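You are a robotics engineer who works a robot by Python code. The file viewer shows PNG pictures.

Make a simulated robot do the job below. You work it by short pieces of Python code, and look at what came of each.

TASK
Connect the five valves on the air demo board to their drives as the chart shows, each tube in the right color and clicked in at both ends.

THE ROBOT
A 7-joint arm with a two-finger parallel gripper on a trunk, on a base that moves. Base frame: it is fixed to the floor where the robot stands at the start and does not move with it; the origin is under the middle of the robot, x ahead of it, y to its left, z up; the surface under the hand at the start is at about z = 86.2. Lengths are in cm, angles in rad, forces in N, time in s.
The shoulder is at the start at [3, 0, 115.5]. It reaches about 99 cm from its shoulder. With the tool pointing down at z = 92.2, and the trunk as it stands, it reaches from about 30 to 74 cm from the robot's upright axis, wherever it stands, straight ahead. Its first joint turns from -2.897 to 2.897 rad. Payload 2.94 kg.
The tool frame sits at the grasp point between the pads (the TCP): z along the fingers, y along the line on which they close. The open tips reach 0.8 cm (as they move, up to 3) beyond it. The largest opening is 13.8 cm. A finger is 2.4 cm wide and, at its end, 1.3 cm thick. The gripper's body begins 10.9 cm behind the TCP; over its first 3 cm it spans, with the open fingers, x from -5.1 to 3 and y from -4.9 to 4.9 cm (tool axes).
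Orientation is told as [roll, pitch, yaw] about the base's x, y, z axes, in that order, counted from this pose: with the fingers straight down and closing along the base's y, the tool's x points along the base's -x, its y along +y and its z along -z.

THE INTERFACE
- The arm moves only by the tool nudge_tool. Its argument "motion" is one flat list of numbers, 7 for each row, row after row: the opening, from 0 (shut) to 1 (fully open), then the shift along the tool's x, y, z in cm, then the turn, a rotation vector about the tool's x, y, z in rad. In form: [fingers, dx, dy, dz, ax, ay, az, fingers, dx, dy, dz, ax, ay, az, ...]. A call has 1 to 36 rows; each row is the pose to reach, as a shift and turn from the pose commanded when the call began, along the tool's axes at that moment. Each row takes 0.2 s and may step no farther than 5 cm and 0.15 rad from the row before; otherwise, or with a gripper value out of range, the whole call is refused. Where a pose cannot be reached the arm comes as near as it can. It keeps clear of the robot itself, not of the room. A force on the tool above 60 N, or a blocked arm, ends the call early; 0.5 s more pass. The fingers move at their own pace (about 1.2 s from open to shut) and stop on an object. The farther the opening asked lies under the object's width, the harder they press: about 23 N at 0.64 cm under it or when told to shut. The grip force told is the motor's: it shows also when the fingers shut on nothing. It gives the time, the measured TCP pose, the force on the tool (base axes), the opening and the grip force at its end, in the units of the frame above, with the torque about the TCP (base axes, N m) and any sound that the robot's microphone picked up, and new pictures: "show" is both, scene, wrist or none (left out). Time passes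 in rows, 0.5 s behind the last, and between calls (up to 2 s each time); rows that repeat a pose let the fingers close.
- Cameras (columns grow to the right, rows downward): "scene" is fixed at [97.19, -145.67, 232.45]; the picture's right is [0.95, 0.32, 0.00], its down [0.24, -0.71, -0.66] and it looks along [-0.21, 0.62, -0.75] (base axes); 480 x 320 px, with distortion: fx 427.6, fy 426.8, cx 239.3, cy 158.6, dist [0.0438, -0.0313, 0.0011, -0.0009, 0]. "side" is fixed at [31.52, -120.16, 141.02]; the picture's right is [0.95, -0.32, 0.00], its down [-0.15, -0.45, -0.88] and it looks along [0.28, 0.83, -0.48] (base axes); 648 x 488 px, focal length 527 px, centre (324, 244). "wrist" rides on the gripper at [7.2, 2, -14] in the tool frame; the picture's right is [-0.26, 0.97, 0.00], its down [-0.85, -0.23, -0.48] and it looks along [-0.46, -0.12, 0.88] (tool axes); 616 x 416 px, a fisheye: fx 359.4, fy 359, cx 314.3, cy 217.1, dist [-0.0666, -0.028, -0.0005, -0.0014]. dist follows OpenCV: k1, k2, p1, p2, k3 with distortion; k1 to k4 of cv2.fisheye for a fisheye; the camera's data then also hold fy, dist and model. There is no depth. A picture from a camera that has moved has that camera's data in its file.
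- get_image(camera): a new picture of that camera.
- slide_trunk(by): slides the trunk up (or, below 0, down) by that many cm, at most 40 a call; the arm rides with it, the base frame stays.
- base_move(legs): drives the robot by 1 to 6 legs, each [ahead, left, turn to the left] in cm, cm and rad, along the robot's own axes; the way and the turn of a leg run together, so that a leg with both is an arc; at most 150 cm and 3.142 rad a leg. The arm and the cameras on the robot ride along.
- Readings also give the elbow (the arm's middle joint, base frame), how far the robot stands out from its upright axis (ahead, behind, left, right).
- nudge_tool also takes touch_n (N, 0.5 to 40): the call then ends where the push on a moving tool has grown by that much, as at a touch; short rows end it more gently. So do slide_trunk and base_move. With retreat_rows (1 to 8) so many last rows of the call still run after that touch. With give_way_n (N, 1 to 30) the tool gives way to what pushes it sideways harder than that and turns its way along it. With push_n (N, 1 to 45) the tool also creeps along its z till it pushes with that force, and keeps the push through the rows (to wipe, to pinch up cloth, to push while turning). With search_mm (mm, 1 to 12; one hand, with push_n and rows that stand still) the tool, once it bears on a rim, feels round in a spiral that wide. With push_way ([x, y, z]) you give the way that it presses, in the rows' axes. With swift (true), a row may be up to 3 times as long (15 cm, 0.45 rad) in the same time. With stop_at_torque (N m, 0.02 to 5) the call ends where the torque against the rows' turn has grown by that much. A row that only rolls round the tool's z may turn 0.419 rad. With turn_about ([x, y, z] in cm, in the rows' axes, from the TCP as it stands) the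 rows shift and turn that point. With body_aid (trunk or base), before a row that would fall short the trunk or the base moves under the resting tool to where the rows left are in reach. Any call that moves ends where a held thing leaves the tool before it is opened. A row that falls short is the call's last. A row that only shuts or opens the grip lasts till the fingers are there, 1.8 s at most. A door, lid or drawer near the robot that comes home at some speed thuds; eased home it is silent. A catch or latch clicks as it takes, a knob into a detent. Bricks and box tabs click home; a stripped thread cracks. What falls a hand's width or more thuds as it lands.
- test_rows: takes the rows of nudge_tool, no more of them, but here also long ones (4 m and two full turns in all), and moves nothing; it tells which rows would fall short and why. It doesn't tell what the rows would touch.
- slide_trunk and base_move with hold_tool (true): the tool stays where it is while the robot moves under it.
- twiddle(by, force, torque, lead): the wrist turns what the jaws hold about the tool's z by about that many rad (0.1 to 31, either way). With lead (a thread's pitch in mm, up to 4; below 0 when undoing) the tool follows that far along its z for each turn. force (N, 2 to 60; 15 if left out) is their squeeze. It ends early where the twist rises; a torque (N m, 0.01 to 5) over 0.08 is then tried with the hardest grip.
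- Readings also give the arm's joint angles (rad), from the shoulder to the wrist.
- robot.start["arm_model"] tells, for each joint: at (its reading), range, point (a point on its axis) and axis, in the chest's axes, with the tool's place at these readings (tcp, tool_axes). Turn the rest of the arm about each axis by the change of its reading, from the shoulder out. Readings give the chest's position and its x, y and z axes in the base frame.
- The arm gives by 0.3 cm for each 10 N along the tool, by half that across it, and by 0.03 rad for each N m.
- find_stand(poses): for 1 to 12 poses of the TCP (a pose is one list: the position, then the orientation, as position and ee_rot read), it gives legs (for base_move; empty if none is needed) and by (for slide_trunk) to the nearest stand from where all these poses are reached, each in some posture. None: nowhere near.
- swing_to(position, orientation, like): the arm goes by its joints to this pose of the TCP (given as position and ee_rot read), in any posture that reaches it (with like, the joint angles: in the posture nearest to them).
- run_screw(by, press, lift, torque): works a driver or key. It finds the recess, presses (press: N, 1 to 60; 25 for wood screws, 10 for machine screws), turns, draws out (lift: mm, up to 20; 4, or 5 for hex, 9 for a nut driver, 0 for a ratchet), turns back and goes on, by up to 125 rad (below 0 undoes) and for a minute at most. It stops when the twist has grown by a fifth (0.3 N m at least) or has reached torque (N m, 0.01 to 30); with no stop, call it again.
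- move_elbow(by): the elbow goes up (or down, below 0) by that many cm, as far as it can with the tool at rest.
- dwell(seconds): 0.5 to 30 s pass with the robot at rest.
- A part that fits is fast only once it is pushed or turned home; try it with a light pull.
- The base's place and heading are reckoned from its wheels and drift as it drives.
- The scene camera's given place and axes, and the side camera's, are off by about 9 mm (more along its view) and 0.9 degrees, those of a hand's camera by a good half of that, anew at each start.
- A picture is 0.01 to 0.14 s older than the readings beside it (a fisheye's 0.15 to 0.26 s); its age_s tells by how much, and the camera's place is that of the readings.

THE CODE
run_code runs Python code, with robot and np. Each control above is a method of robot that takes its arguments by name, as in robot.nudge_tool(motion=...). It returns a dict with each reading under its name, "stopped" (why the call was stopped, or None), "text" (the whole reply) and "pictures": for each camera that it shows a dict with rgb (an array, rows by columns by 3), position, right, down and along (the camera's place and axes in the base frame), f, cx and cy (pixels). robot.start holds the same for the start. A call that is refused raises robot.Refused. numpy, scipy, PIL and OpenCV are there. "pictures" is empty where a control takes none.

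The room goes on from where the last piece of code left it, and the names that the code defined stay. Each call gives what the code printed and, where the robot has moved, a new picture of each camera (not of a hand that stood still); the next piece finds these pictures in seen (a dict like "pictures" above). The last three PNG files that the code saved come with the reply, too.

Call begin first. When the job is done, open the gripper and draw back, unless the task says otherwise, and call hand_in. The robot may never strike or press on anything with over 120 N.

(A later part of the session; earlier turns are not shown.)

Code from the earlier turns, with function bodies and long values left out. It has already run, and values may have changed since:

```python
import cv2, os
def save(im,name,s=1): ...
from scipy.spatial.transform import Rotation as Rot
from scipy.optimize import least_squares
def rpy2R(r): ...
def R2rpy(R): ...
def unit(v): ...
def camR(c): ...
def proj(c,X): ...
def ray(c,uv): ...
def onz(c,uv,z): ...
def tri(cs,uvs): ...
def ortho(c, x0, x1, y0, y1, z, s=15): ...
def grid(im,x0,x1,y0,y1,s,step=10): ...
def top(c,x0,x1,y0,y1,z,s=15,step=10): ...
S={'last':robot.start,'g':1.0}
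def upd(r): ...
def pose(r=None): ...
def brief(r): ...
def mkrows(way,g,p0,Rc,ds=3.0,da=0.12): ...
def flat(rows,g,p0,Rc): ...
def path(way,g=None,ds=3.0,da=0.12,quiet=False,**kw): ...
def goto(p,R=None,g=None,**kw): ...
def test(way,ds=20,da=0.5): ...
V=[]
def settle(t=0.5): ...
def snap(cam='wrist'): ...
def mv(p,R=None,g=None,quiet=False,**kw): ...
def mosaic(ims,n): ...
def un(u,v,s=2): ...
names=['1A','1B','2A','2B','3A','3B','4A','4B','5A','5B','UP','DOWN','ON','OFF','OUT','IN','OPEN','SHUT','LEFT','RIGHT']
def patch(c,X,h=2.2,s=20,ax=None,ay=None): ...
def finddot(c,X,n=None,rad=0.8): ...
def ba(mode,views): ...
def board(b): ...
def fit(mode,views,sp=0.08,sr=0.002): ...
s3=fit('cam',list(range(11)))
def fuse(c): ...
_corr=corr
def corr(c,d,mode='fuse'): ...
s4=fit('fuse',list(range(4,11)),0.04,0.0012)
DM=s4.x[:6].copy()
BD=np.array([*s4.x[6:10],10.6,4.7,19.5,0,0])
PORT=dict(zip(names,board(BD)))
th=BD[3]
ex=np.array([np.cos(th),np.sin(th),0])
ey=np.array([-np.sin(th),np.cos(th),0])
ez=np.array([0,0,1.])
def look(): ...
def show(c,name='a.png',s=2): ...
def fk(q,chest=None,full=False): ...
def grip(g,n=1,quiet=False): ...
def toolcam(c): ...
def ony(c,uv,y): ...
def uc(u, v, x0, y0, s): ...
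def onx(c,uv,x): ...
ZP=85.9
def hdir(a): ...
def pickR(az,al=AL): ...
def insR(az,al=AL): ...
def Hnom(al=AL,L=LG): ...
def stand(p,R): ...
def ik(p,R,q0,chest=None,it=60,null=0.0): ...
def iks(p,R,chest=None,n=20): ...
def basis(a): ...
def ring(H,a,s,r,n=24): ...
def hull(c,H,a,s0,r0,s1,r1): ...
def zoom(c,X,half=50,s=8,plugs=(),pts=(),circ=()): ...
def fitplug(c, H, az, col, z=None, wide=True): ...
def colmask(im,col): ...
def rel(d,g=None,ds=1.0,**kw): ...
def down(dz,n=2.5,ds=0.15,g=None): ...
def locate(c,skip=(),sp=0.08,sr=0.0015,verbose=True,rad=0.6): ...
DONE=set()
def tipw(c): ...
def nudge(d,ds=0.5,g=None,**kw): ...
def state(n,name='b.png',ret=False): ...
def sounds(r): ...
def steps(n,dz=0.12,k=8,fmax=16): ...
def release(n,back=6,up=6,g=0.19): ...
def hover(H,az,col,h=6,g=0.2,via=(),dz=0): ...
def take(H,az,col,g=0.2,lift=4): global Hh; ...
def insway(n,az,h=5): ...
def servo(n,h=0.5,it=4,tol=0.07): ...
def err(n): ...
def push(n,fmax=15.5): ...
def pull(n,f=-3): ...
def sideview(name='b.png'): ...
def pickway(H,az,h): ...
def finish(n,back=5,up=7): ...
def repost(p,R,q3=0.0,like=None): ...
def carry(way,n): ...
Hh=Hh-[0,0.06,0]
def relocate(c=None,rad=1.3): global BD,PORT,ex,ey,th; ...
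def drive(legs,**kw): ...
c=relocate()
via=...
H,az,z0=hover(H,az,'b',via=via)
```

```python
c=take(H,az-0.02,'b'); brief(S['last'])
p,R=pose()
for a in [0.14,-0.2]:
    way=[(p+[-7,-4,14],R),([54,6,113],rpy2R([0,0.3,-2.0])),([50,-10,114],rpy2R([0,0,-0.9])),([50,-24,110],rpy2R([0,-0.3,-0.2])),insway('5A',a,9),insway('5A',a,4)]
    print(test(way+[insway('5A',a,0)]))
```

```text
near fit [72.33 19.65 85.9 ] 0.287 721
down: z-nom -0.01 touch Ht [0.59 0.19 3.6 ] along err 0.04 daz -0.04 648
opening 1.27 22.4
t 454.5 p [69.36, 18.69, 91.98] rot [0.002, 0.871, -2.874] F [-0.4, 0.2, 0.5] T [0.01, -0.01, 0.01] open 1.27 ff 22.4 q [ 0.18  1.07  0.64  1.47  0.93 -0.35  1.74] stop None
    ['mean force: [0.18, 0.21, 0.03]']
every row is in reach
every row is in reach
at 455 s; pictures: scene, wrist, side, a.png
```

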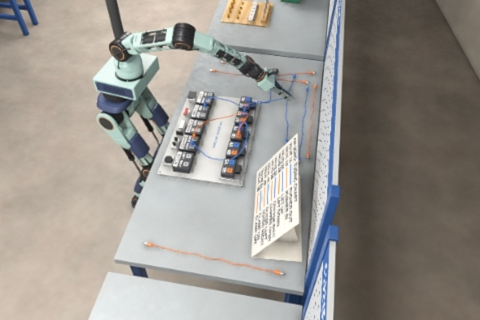

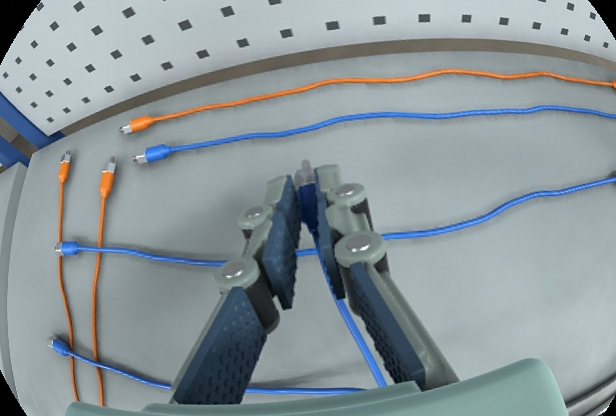

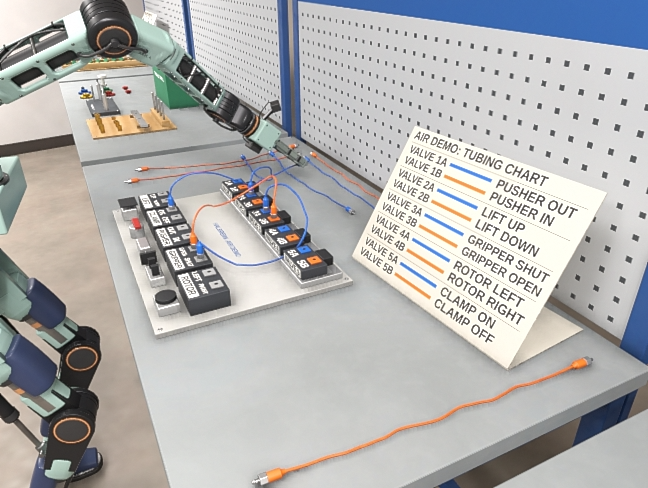

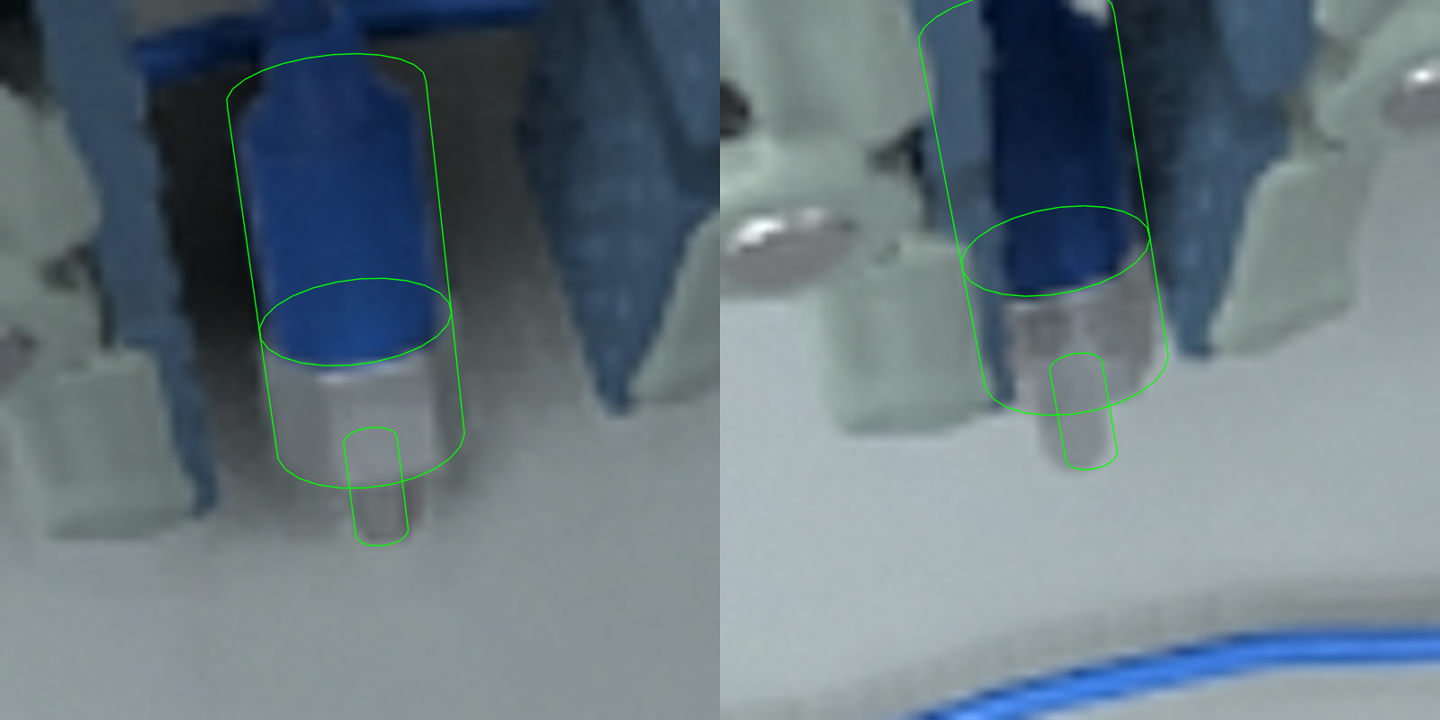

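```python
Hh=Hh+[0,0.04,0]
a=0.0
way=[(p+[-7,-4,14],R),([54,6,113],rpy2R([0,0.3,-2.0])),([50,-10,114],rpy2R([0,0,-0.9])),([50,-24,110],rpy2R([0,-0.3,-0.2])),insway('5A',a,9),insway('5A',a,4)]
r=path(way[:3],ds=2,da=0.1,touch_n=4); settle(); s1=snap('side')
if not r['stopped']: r=path(way[3:5],ds=2,da=0.1,touch_n=4); settle()
s2=snap('side')
save(mosaic([s1['rgb'][60:320,100:400],s2['rgb'][60:320,100:400]],2),'a.png',3)
```

```text
t 473.7 p [50.11, -9.74, 113.91] rot [0.008, -0.002, -0.897] F [0.4, 0.3, -0.5] T [0.02, 0.03, -0.02] open 1.27 ff 23.1 q [ 0.83  1.    1.5   1.2   2.13 -1.7  -1.86] stop None
    ["joints allow a turn about the tool's z of: [5.236, -1.222]"]
t 485.0 p [54.98, -30.66, 102.6] rot [-0.006, -0.691, 0.003] F [-0.2, -0.4, -0.6] T [-0.01, 0.02, 0.0] open 1.27 ff 23.1 q [ 1.42  1.38  1.59  1.62  1.59 -0.91 -2.88] stop None
    ["joints allow a turn about the tool's z of: [5.934, 0.0]"]
at 486 s; pictures: scene, wrist, side, a.png
```

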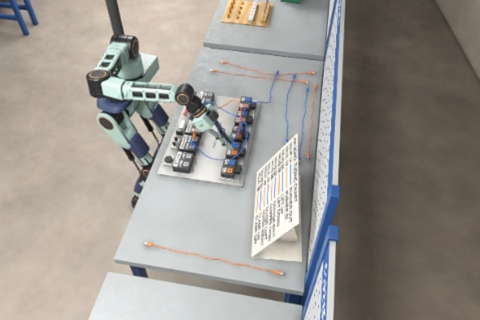

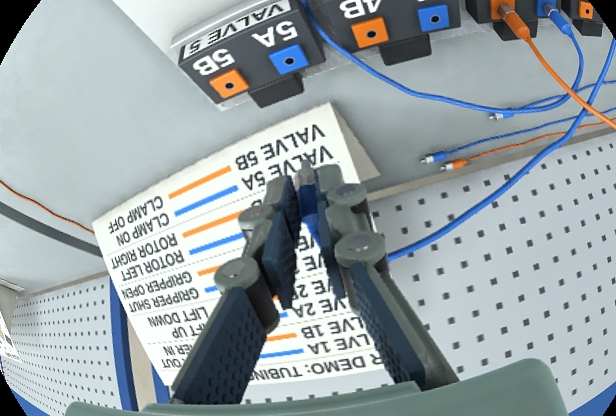

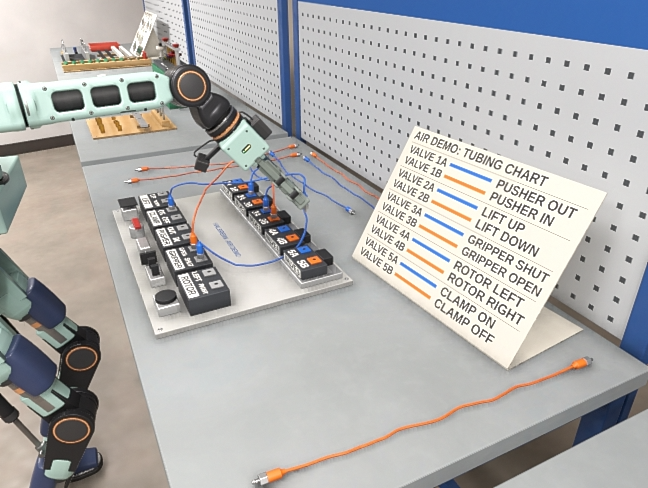

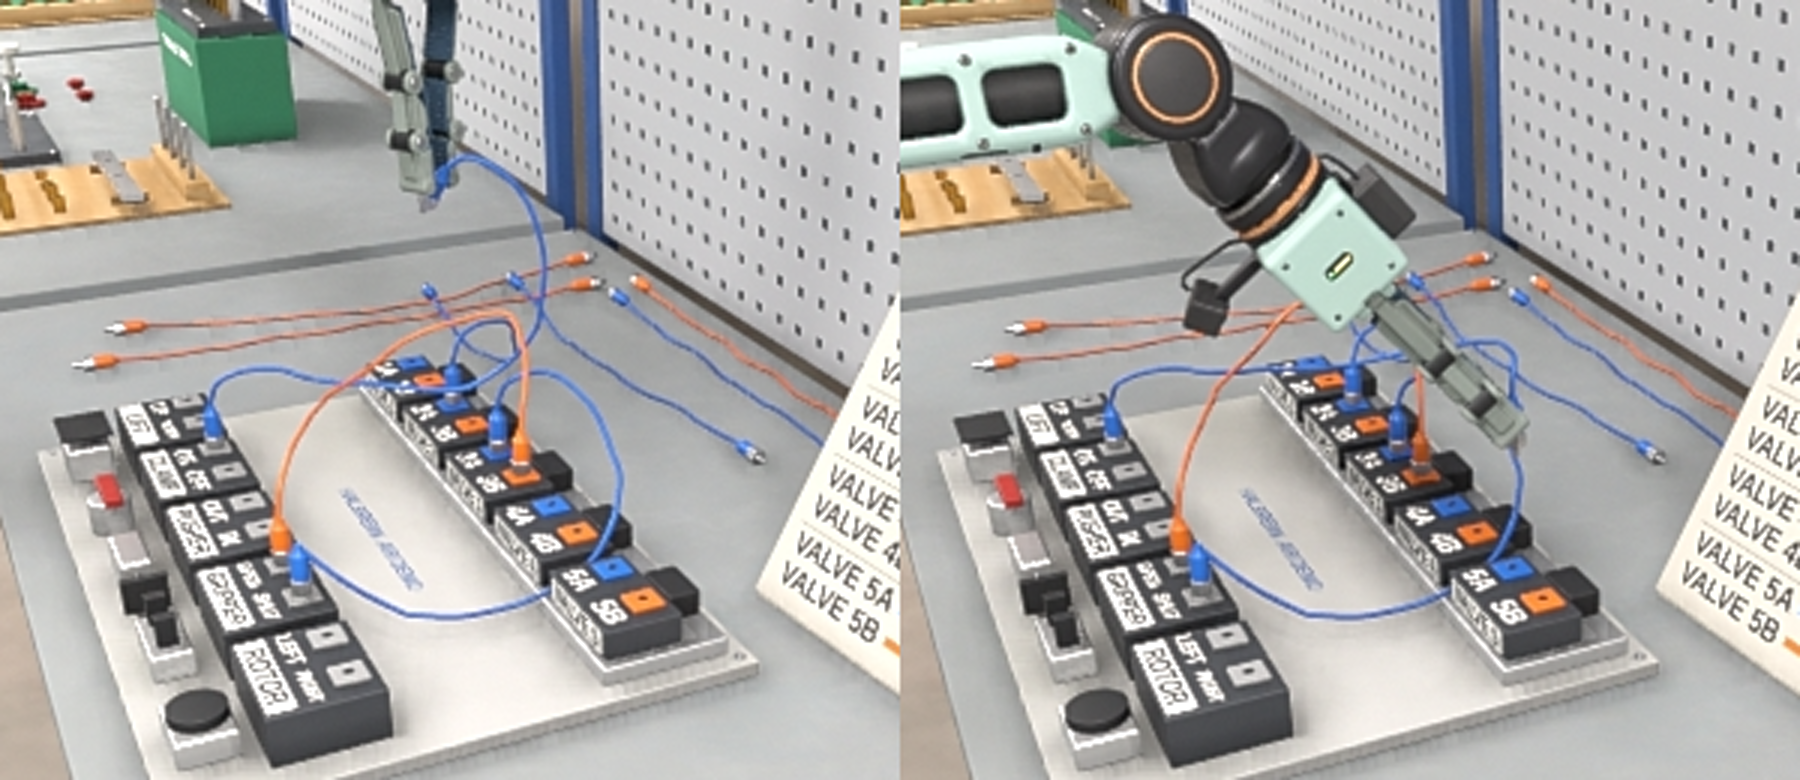

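```python
print(test([insway('5A',a,4),insway('5A',a,-0.3)])); carry(way[5:],'5A'); print(S['last']['mean force'],S['last']['elbow'])
```

```text
every row is in reach
t 488.1 p [55.01, -30.3, 97.42] rot [-0.003, -0.699, 0.001] F [0.0, 0.5, 0.3] T [-0.03, 0.03, 0.04] open 1.27 ff 22.8 q [ 1.42  1.44  1.52  1.65  1.49 -0.83 -2.83] stop None
    ["joints allow a turn about the tool's z of: [5.934, 0.0]"]
locate ['4A', '4B', '5A', '5B'] res [0.  0.1 0.1 0.2] shift [ 0.11 -0.06 -0.03]
err [-0.24 -0.04 -2.53]
err [-0.05 -0.08 -0.15]
err [-0.    0.05 -0.06]
tilt [ 0.01  0.   -1.  ]
tip-port (ahead,left,up) [-0.   -0.05  0.55]
[0.29, 0.21, -0.33] [2.51, -35.0, 118.33]
at 492 s; pictures: scene, wrist, side, a.png, b.png
```

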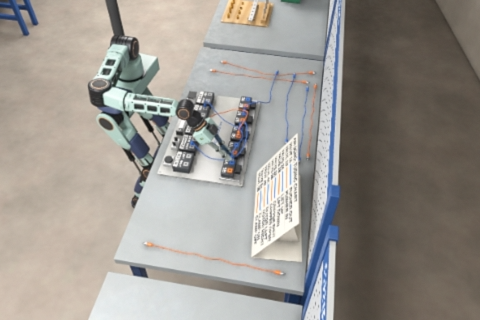

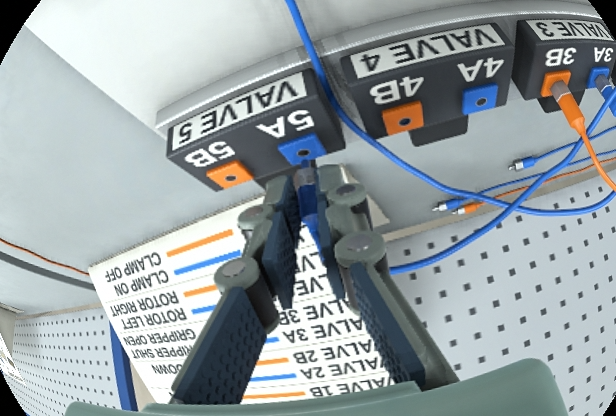

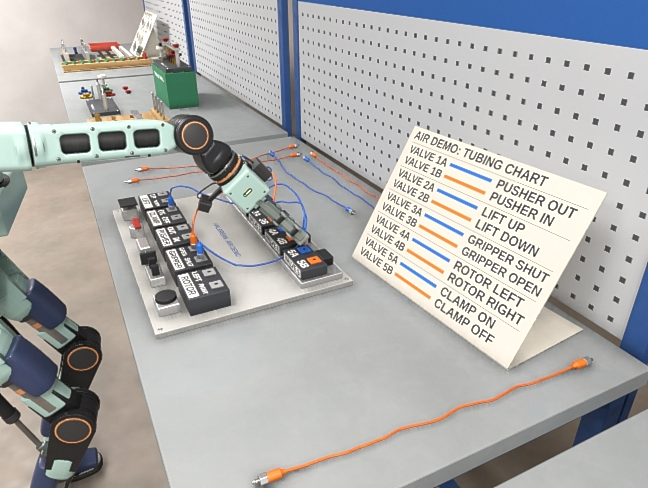

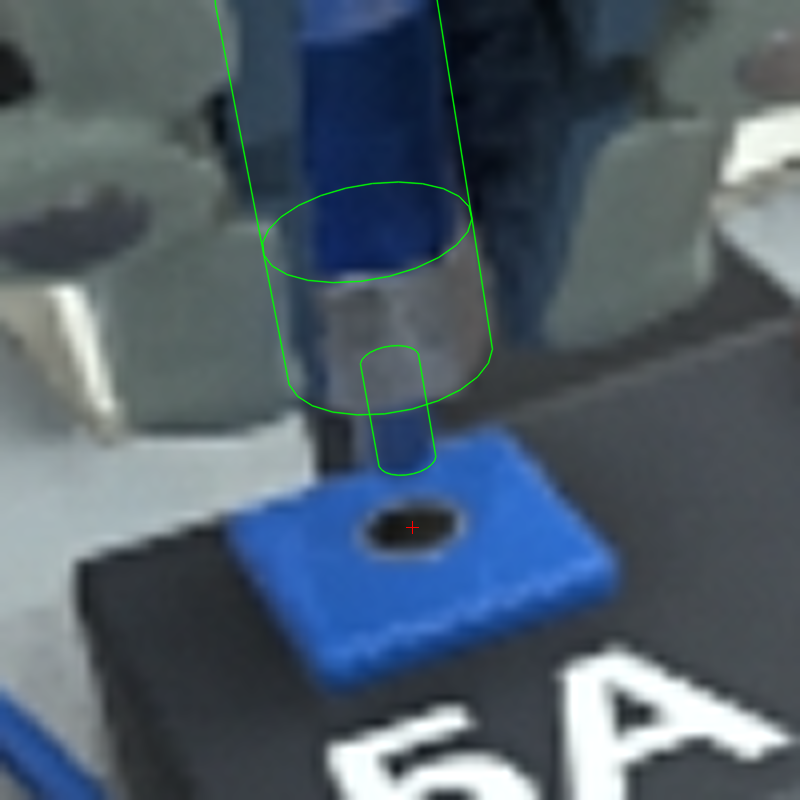

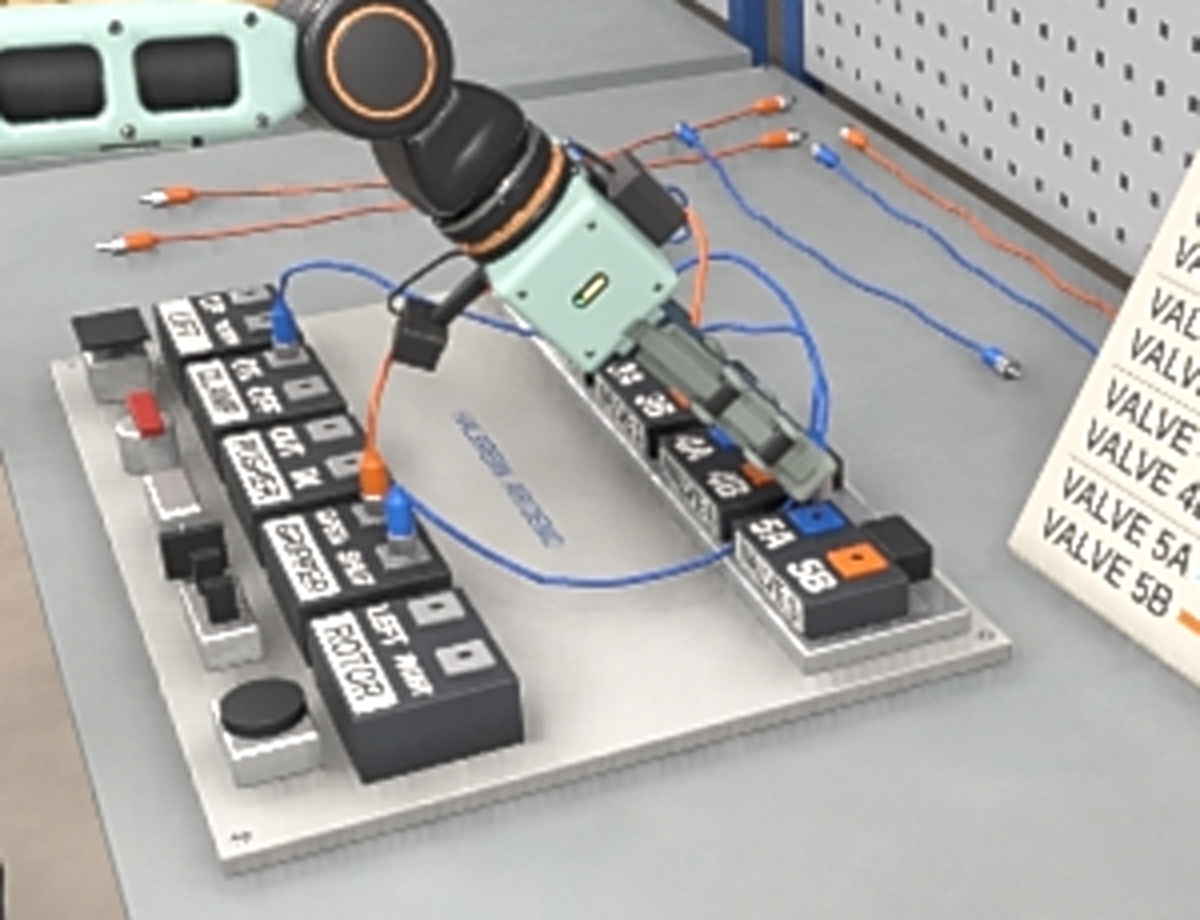

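```python
if finish('5A',back=5,up=14):
    mv([45,-20,120],rpy2R([0,-0.2,0.1]),g=0.8); repost([45,-5,122],rpy2R([0,0,0.2])); c=relocate(); show(c,'b.png'); sideview('c.png')
```

```text
touch [-0.01 -0.03 -0.13] [0.95, -0.17, 0.33] []
[-0.01 -0.03 -0.13] F [1.64 0.83 1.91] 1.27 []
[-0.03 -0.03 -0.13] F [2.16 1.77 3.97] 1.27 []
[-0.03 -0.03 -0.23] F [0.29 1.34 6.36] 1.27 []
[-0.03 -0.03 -0.26] F [-0.35  1.41  6.96] 1.27 []
[-0.03 -0.02 -0.29] F [-1.    1.75  7.84] 1.27 []
[ 0.01 -0.02 -0.35] F [-1.32  1.31  9.43] 1.27 []
[ 0.06 -0.02 -0.4 ] F [-1.15  2.49 11.26] 1.27 []
[ 0.07 -0.02 -0.46] F [-1.12  1.81 10.86] 1.27 []
[ 0.05 -0.01 -0.82] F [-0.68  1.69  9.65] 1.27 ['heard: snap']
[ 0.05 -0.01 -0.83] F [-0.67  1.91 10.91] 1.27 []
[ 0.06 -0.01 -0.83] F [-1.07  1.65 13.11] 1.27 []
tip-port (ahead,left,up) [ 0.05 -0.01 -0.83]
pull 4 [ 0.02 -0.01 -0.83] F [-0.03  0.46 -4.02] 1.27 []
t 514.4 p [51.7, -30.65, 111.24] rot [0.004, -0.7, 0.005] F [0.1, 0.2, 0.4] T [0.03, 0.01, 0.01] open 2.65 ff 0.0 q [ 1.51  1.26  1.73  1.64  1.76 -1.01 -2.94] stop None
    ["joints allow a turn about the tool's z of: [6.283, 0.0]"]
5A DONE
t 516.6 p [44.95, -20.16, 120.12] rot [0.0, -0.207, 0.096] F [0.3, 0.3, 0.2] T [-0.02, 0.01, -0.01] open 11.05 ff 0.1 q [ 1.24  0.97  1.75  1.37  2.11 -1.63 -2.98] stop None
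    ['mean force: [0.35, -0.2, -0.17]']
like [ 0.1   0.37  0.    1.25 -0.    1.52 -0.3 ] 5.764817793886423e-05
t 523.9 p [44.96, -5.1, 122.0] rot [0.0, -0.001, 0.199] F [-0.2, 0.2, 0.9] T [0.01, 0.02, 0.01] open 11.05 ff 0.2 q [ 0.11  0.37  0.01  1.25 -0.    1.52 -0.29] stop None
    ['mean force: [0.07, 0.14, -0.12]']
relocate ['OFF', 'OUT', 'IN'] shift [-0.067, 0.032, 0.001, 0.005] res 0.5088367230752624 board [54.317, -11.738, 90.234, 0.14]
at 524 s; pictures: scene, wrist, side, a.png, b.png, c.png
```

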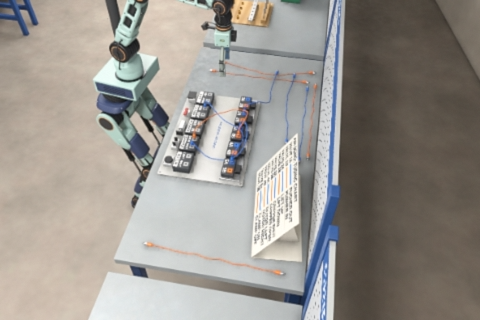

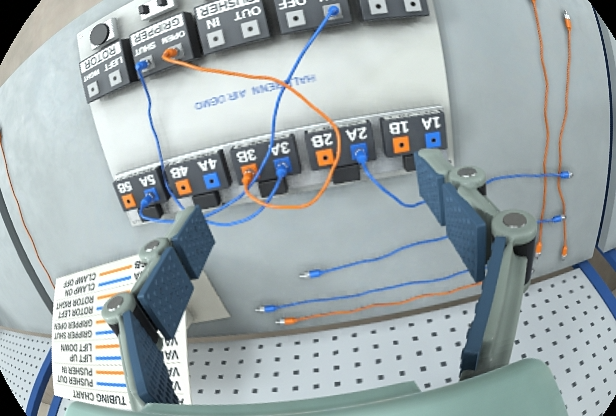

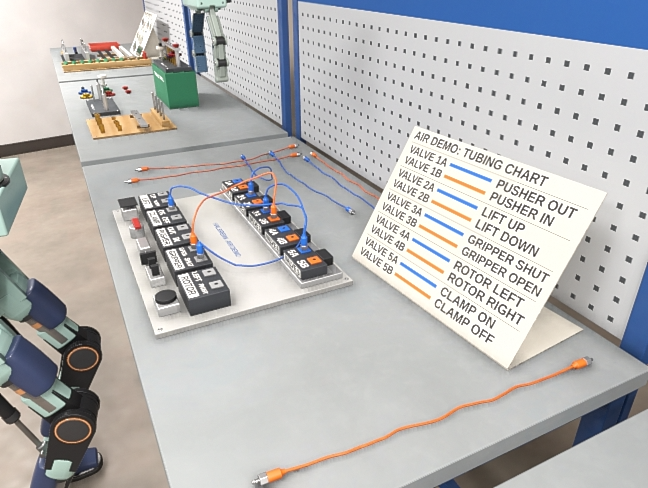

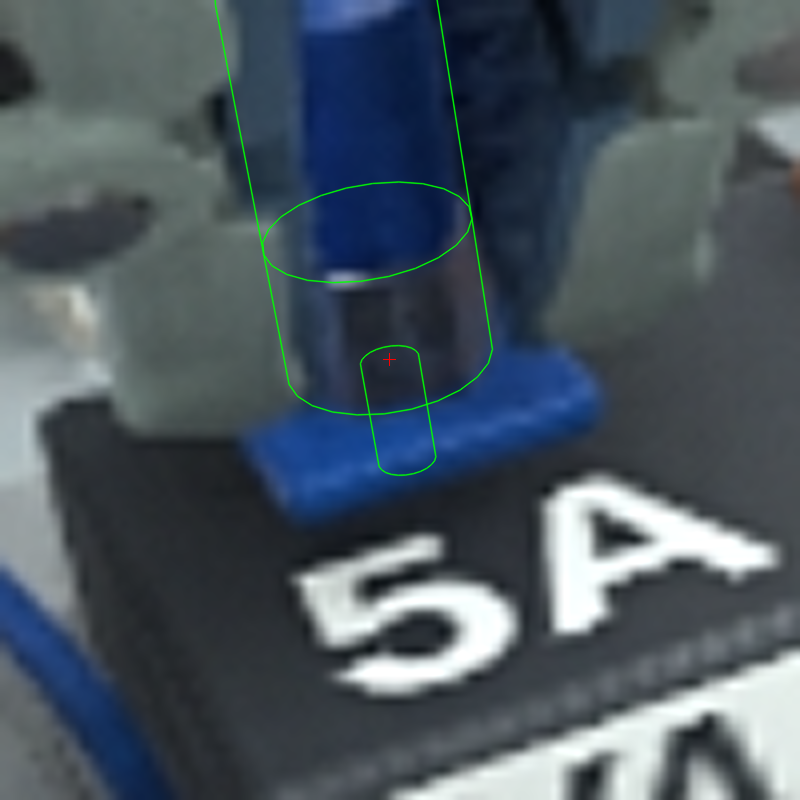

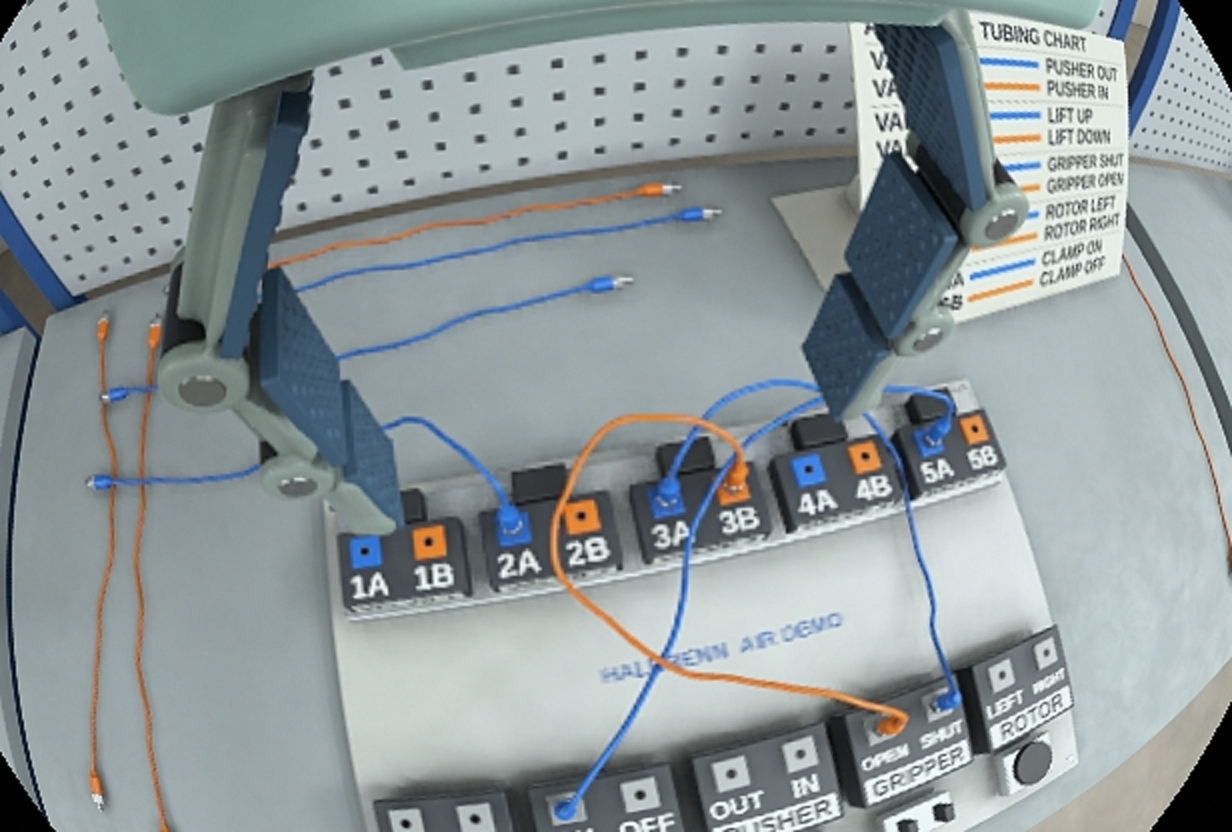

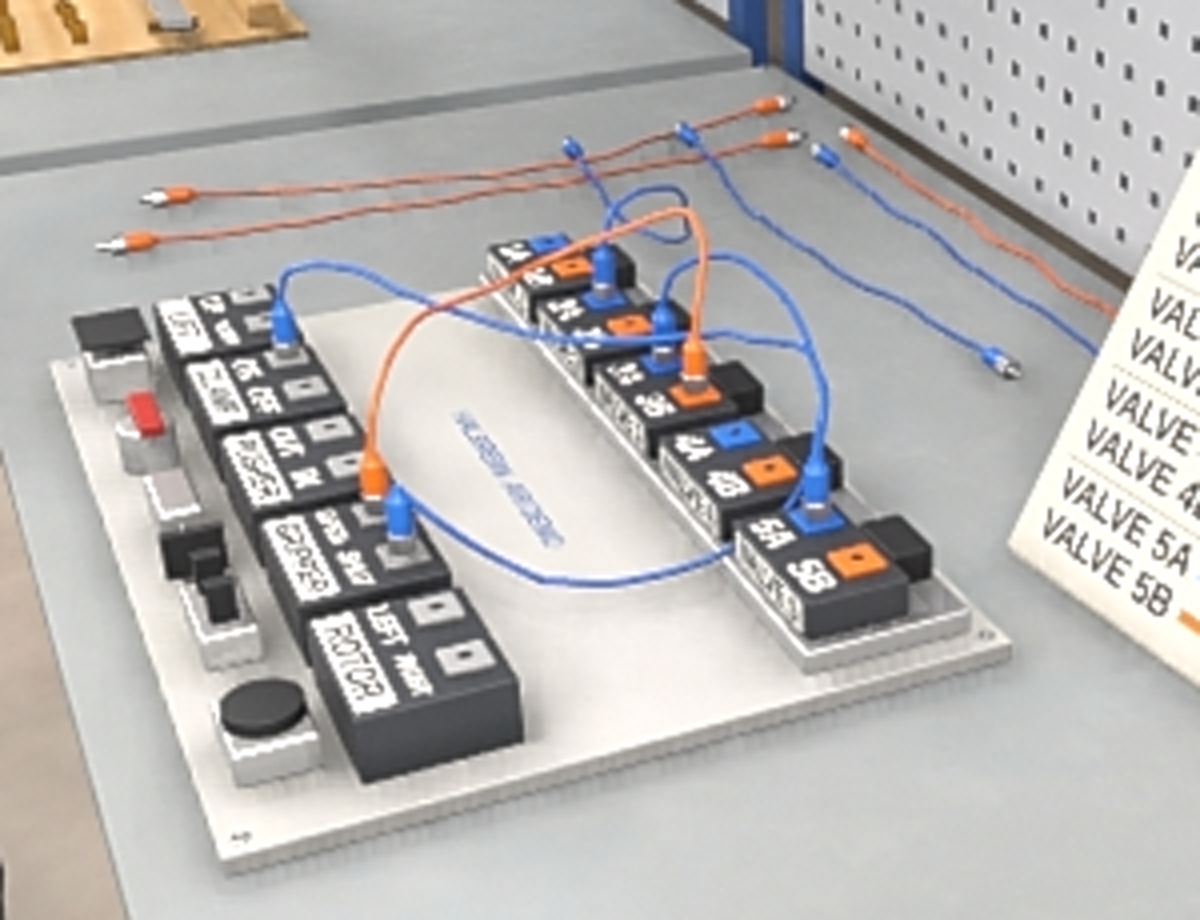

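```python
_save=(BD.copy(),dict(PORT),ex,ey,set(DONE))
BD0=np.array([*s4.x[6:10],10.6,4.7,19.5,0,0]); PORT=dict(zip(names,board(BD0))); ex=hdir(BD0[3]); ey=hdir(BD0[3]+np.pi/2); DONE=set()
VC=[locate(corr(c,DM),verbose=False) for c in V[4:]]
def lpatch(c,X,hx,hy,s=16):
    A,B=np.meshgrid(-(np.arange(int(2*hx*s)+1)/s-hx),-(np.arange(int(2*hy*s)+1)/s-hy),indexing='ij')
    uv=proj(c,X+A.reshape(-1,1)*ex+B.reshape(-1,1)*ey).astype(np.float32)
    return cv2.remap(c['rgb'],uv[:,0].reshape(A.shape),uv[:,1].reshape(A.shape),cv2.INTER_CUBIC).min(2).astype(np.float32)
def ncc(a,b): a=a-a.mean(); b=b-b.mean(); return (a*b).sum()/np.sqrt((a*a).sum()*(b*b).sum()+1e-9)
for n,vs in [('3A',[4,5,6]),('2B',[0,3,4,5,6]),('OUT',[0,1,2,4,5])]:
    print(n,[(dz,round(float(np.mean([ncc(lpatch(VC[i],PORT[n]-2.6*ex-dz*ez,1.1,1.8),lpatch(VC[j],PORT[n]-2.6*ex-dz*ez,1.1,1.8)) for i in vs for j in vs if i<j])),3)) for dz in [0.1,0.2,0.25,0.3,0.35,0.4,0.5]])
LAB={}
for n in names:
    X=PORT[n]-2.6*ex-0.3*ez; ps=[(lpatch(c,X,1.1,1.9),np.linalg.norm(X-c['position'])**2/abs(unit(X-c['position'])[2])**.5) for c in VC]
    ps=[(p_,d) for p_,d in ps if p_.std()>25 and p_.min()>5]
    sc=[sorted([ncc(p_,q) for q,_ in ps if q is not p_])[-1] for p_,_ in ps]
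    LAB[n]=min([(d,k) for k,(p_,d) in enumerate(ps) if sc[k]>0.85] or [(0,int(np.argmax(sc)))]); LAB[n]=ps[LAB[n][1]][0]
save(mosaic([np.dstack([LAB[n]]*3).astype(np.uint8) for n in names],10),'a.png',2)
BD,PORT,ex,ey,DONE=_save
H=np.array([58,44.3,ZP]); az=1.63
via=[([52,25,112],rpy2R([0,0.3,-1.0])),pickway(H,az,14)]
print(test(via+[pickway(H,az,0)]))
```

```text
3A [(0.1, 0.776), (0.2, 0.879), (0.25, 0.921), (0.3, 0.953), (0.35, 0.974), (0.4, 0.98), (0.5, 0.953)]
2B [(0.1, 0.659), (0.2, 0.815), (0.25, 0.882), (0.3, 0.935), (0.35, 0.969), (0.4, 0.98), (0.5, 0.932)]
OUT [(0.1, 0.488), (0.2, 0.689), (0.25, 0.794), (0.3, 0.887), (0.35, 0.953), (0.4, 0.976), (0.5, 0.882)]
Traceback (most recent call last):
  File "code63", line 16, in <module>
    sc=[sorted([ncc(p_,q) for q,_ in ps if q is not p_])[-1] for p_,_ in ps]
        ~~~~~~~~~~~~~~~~~~~~~~~~~~~~~~~~~~~~~~~~~~~~~~~~^^^^
IndexError: list index out of range
at 524 s; pictures: none, as the robot has not moved
```

```python
try:
    VC=[locate(corr(c,DM) if 'tp' in c and i>=4 else _corr(c,s3.x[:6],'cam'),verbose=False) for i,c in enumerate(V)]
    LAB={}
    for n in names:
        X=PORT[n]-2.6*ex-0.4*ez; ps=[(lpatch(c,X,1.1,1.9),np.linalg.norm(X-c['position'])**2/abs(unit(X-c['position'])[2])**.5) for c in VC]
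        ps=[(p_,d) for p_,d in ps if p_.std()>25 and (p_<3).mean()<0.01]
        sc=[max([0]+[ncc(p_,q) for q,_ in ps if q is not p_]) for p_,_ in ps]
        k=min([(d,k) for k,(p_,d) in enumerate(ps) if sc[k]>0.85] or [(0,int(np.argmax(sc)))])[1]; LAB[n]=ps[k][0]
    save(mosaic([np.dstack([LAB[n]]*3).astype(np.uint8) for n in names],10),'a.png',2)
finally:
    BD,PORT,ex,ey,DONE=_save
print(DONE,BD)
def marks(c,rad=0.6,far=45):
    obs=[]
    for n in names:
        uv=proj(c,PORT[n])[0]; d=PORT[n]-c['position']
        if n not in DONE and 8<uv[0]<608 and 8<uv[1]<408 and np.linalg.norm(d)<far and unit(d)@c['along']>0.4:
            uv=finddot(c,PORT[n],rad=rad)
            if uv is not None: obs.append((n,PORT[n],uv))
        X=PORT[n]-2.6*ex-0.4*ez; uv=proj(c,X)[0]; d=X-c['position']
        if 15<uv[0]<600 and 12<uv[1]<404 and np.linalg.norm(d)<far and unit(d)@c['along']>0.45 and -unit(d)[2]>0.33:
            m=np.ceil(rad*16)/16; big=lpatch(c,X,1.1+m,1.9+m); T=LAB[n]
            r=cv2.matchTemplate(big,T,cv2.TM_CCOEFF_NORMED); i,j=np.unravel_index(r.argmax(),r.shape)
            if r.max()>0.8 and 0<i<r.shape[0]-1 and 0<j<r.shape[1]-1:
                di=.5*(r[i-1,j]-r[i+1,j])/(r[i-1,j]-2*r[i,j]+r[i+1,j]); dj=.5*(r[i,j-1]-r[i,j+1])/(r[i,j-1]-2*r[i,j]+r[i,j+1])
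                obs.append(('t'+n,X,proj(c,X+(m-(i+di)/16)*ex+(m-(j+dj)/16)*ey)[0]))
    return obs
def locate(c,sp=0.08,sr=0.0015,verbose=True,rad=0.6):
    obs=marks(c,rad)
    if not obs: print('no marks seen'); return c
    X=np.array([o[1] for o in obs]); U=np.array([o[2] for o in obs])
    f=lambda d:np.r_[(proj(_corr(c,d,'cam'),X)-U).ravel()/0.3,d[:3]/sp,d[3:]/sr]
    s=least_squares(f,np.zeros(6),loss='soft_l1',f_scale=2,x_scale=[1,1,1,.02,.02,.02]); c2=_corr(c,s.x,'cam')
    dR=camR(c2)@camR(c).T; c2['tR']=dR@c['tR']; c2['tp']=c2['position']+dR@(c['tp']-c['position'])
    if verbose: print('locate',[o[0] for o in obs],'res',np.abs(proj(c2,X)-U).max(1).round(1),'shift',c2['tp']-c['tp'])
    return c2
def relocate(c=None,rad=1.0):
    global PORT,ex,ey,th,BD
    c=c or look(); obs=marks(c,rad,50)
    if len(obs)<3: print('too few',obs); return c
    X=np.array([o[1] for o in obs]); U=np.array([o[2] for o in obs]); C0=BD[:3].copy()
    f=lambda x:np.r_[(proj(c,(X-C0)@Rot.from_rotvec([0,0,x[2]]).as_matrix().T+C0+[x[0],x[1],x[3]])-U).ravel()/0.3,x[3]/0.1]
    s=least_squares(f,np.zeros(4),loss='soft_l1',f_scale=2,x_scale=[1,1,.02,1])
    BD=BD.copy(); BD[[0,1,3]]+=s.x[:3]; PORT=dict(zip(names,board(BD))); th=BD[3]; ex=hdir(th); ey=hdir(th+np.pi/2)
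    print('relocate',len(obs),'shift',s.x.round(3).tolist(),'res %.1f'%(np.abs(f(s.x)[:-1]).max()*0.3),'board',BD[:4].round(3).tolist())
    return c
c=locate(look())
H=np.array([58,44.3,ZP]); az=1.63
via=[([52,25,112],rpy2R([0,0.3,-1.0])),pickway(H,az,14)]
print(test(via+[pickway(H,az,0)]))
```

```text
{'ON', '5A', '2A', '3A', '3B', 'OPEN', 'SHUT'} [ 54.32 -11.74  90.23   0.14  10.6    4.7   19.5    0.     0.  ]
no marks seen
every row is in reach
at 524 s; pictures: scene, wrist, side, a.png
```

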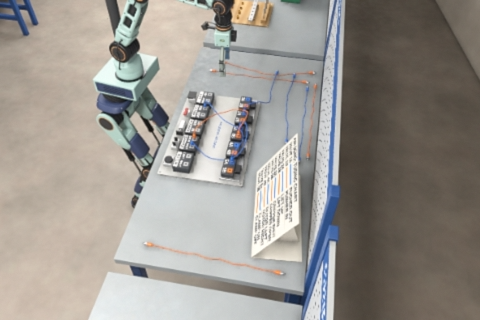

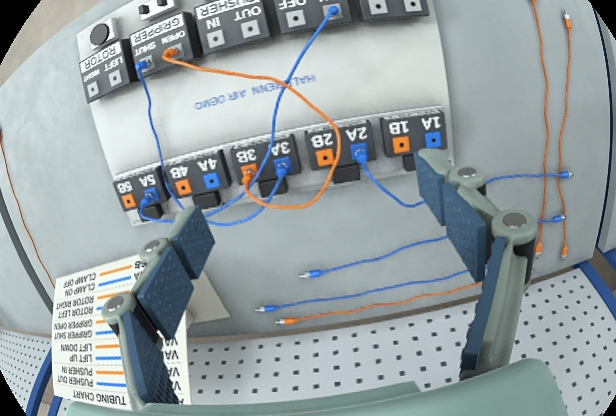

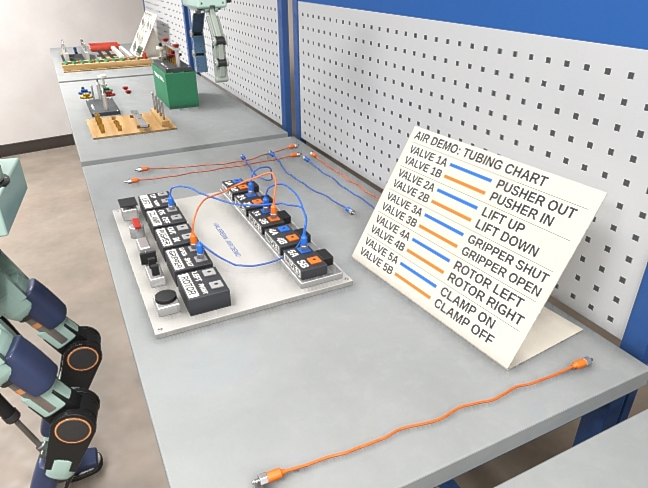

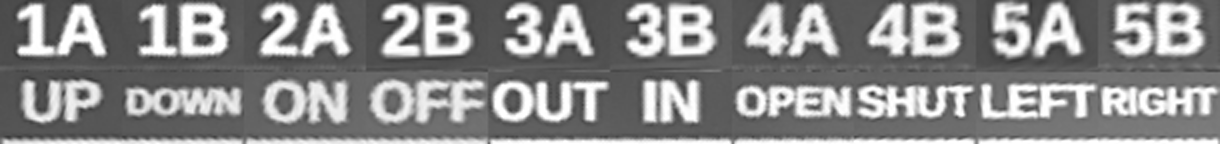

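```python
H,az,z0=hover(H,az,'b',via=via); brief(S['last']); save(z0,'b.png'); c=take(H,az,'b'); brief(S['last'])
```

```text
hover fit [58.21 44.09 85.9 ] 1.573 513
t 529.1 p [58.01, 41.06, 93.76] rot [0.001, 0.876, -1.509] F [0.5, -0.3, -0.5] T [-0.01, 0.01, 0.0] open 2.71 ff 0.1 q [-0.22  1.26  0.2   0.75  0.77  1.07  1.41] stop None
    ['mean force: [-0.04, -0.11, -0.03]']
near fit [58.16 44.12 85.9 ] 1.594 656
down: z-nom 0.04 touch Ht [ 0.48 -0.06  3.54] along err -0.08 daz 0.01 716
opening 1.3 22.7
t 538.1 p [58.17, 40.93, 91.72] rot [-0.001, 0.871, -1.576] F [0.2, 0.1, -0.1] T [-0.03, -0.01, 0.02] open 1.3 ff 22.7 q [-0.22  1.25  0.22  0.84  0.8   0.96  1.39] stop None
    ['mean force: [-0.11, -0.1, -0.28]']
at 538 s; pictures: scene, wrist, side, b.png, a.png
```

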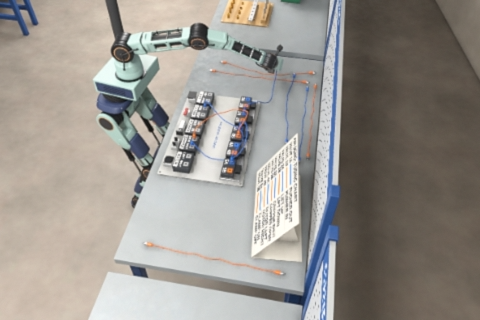

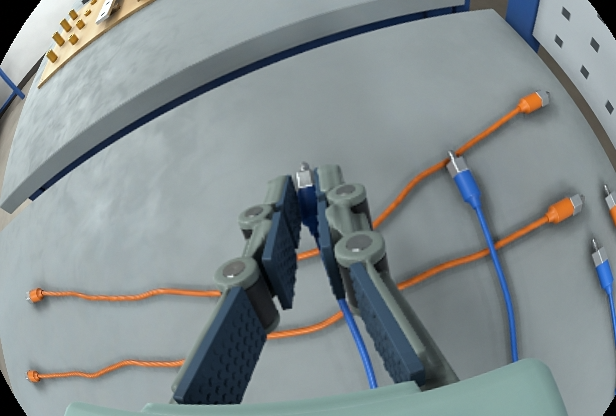

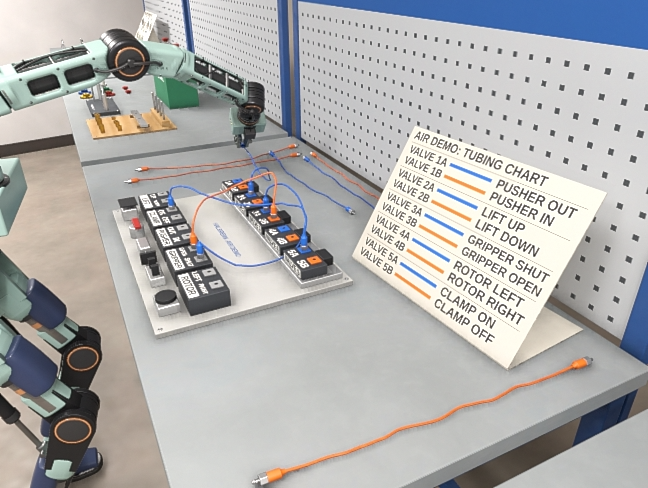

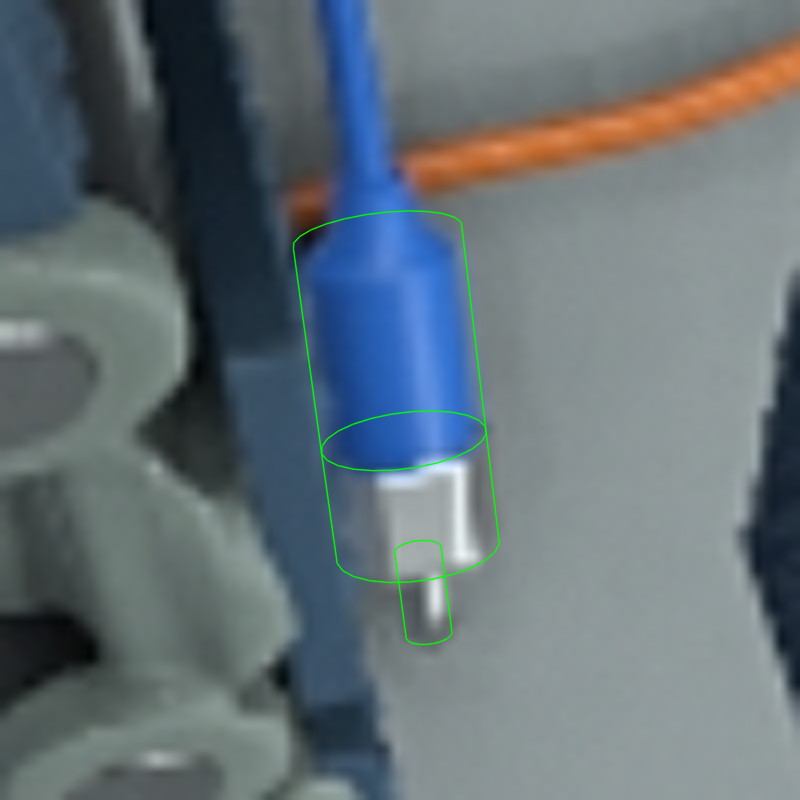

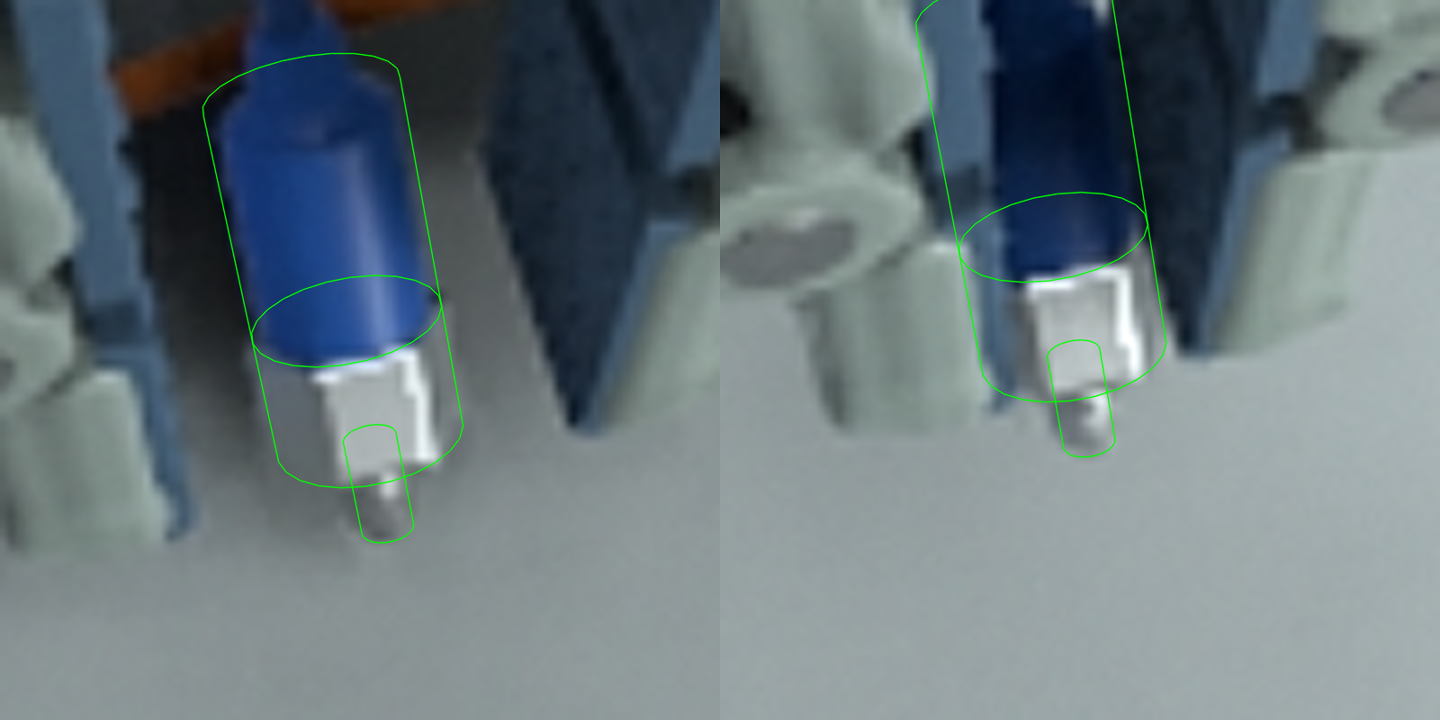

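```python
p,R=pose()
r=path([(p+[-4,-6,10],R),([42,18,108],rpy2R([0,0.1,-0.8])),([36,10,105],rpy2R([0,0,0]))],ds=2,da=0.1,touch_n=5); settle()
if not r['stopped']:
    drive([[-11,0,0]],hold_tool=True); c=relocate()
    a=0.0; way=[insway('UP',a,9),insway('UP',a,4)]; t=test(way+[insway('UP',a,0)]); print(t)
    if 'every' in t: carry(way,'UP')
```

```text
t 556.4 p [36.17, 9.83, 104.96] rot [0.002, -0.002, -0.001] F [0.2, 0.3, -0.2] T [-0.05, 0.03, 0.02] open 1.3 ff 22.7 q [-0.12  0.26  0.13  1.92 -0.04  0.97  0.26] stop None
    ["joints allow a turn about the tool's z of: [2.967, -4.189]"]
t 560.5 p [35.87, 9.69, 104.86] rot [0.004, -0.003, -0.006] F [0.3, 0.4, -1.0] T [0.03, 0.02, 0.0] open 1.3 ff 22.9 q [-0.11  0.53  0.1   1.5  -0.06  1.11  0.23] stop None
    ['mean force: [-0.36, 0.29, -0.17]']
[-20.25, 0.29, -0.003] [61.3, 28.3, 28.3, 28.3]
relocate 17 shift [-0.125, -0.205, -0.003, 0.055] res 0.1 board [54.191, -11.943, 90.234, 0.137]
every row is in reach
t 566.6 p [29.24, 8.65, 97.57] rot [-0.002, -0.693, 0.006] F [-0.1, 0.4, -0.1] T [0.01, 0.03, -0.01] open 1.3 ff 22.6 q [-1.05  0.38 -0.83  2.44 -0.23 -0.24  0.59] stop None
    ["joints allow a turn about the tool's z of: [4.887, -5.236]"]
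locate ['UP', 'tUP', 'DOWN', 'tDOWN', 'tON', 'OFF', 'tOFF', 'OUT', 'tOUT', 'IN', 'tIN', 'tOPEN'] res [0.1 0.  0.  0.  0.1 0.1 0.  0.  0.  0.1 0.  0.1] shift [ 0.09 -0.   -0.02]
err [ 0.26  0.07 -2.78]
err [-0.22 -0.08  0.04]
err [-0.13  0.05  0.03]
err [-0.02 -0.02  0.06]
tilt [-0.01 -0.   -1.  ]
tip-port (ahead,left,up) [0.02 0.01 0.44]
at 571 s; pictures: scene, wrist, side, a.png, b.png
```

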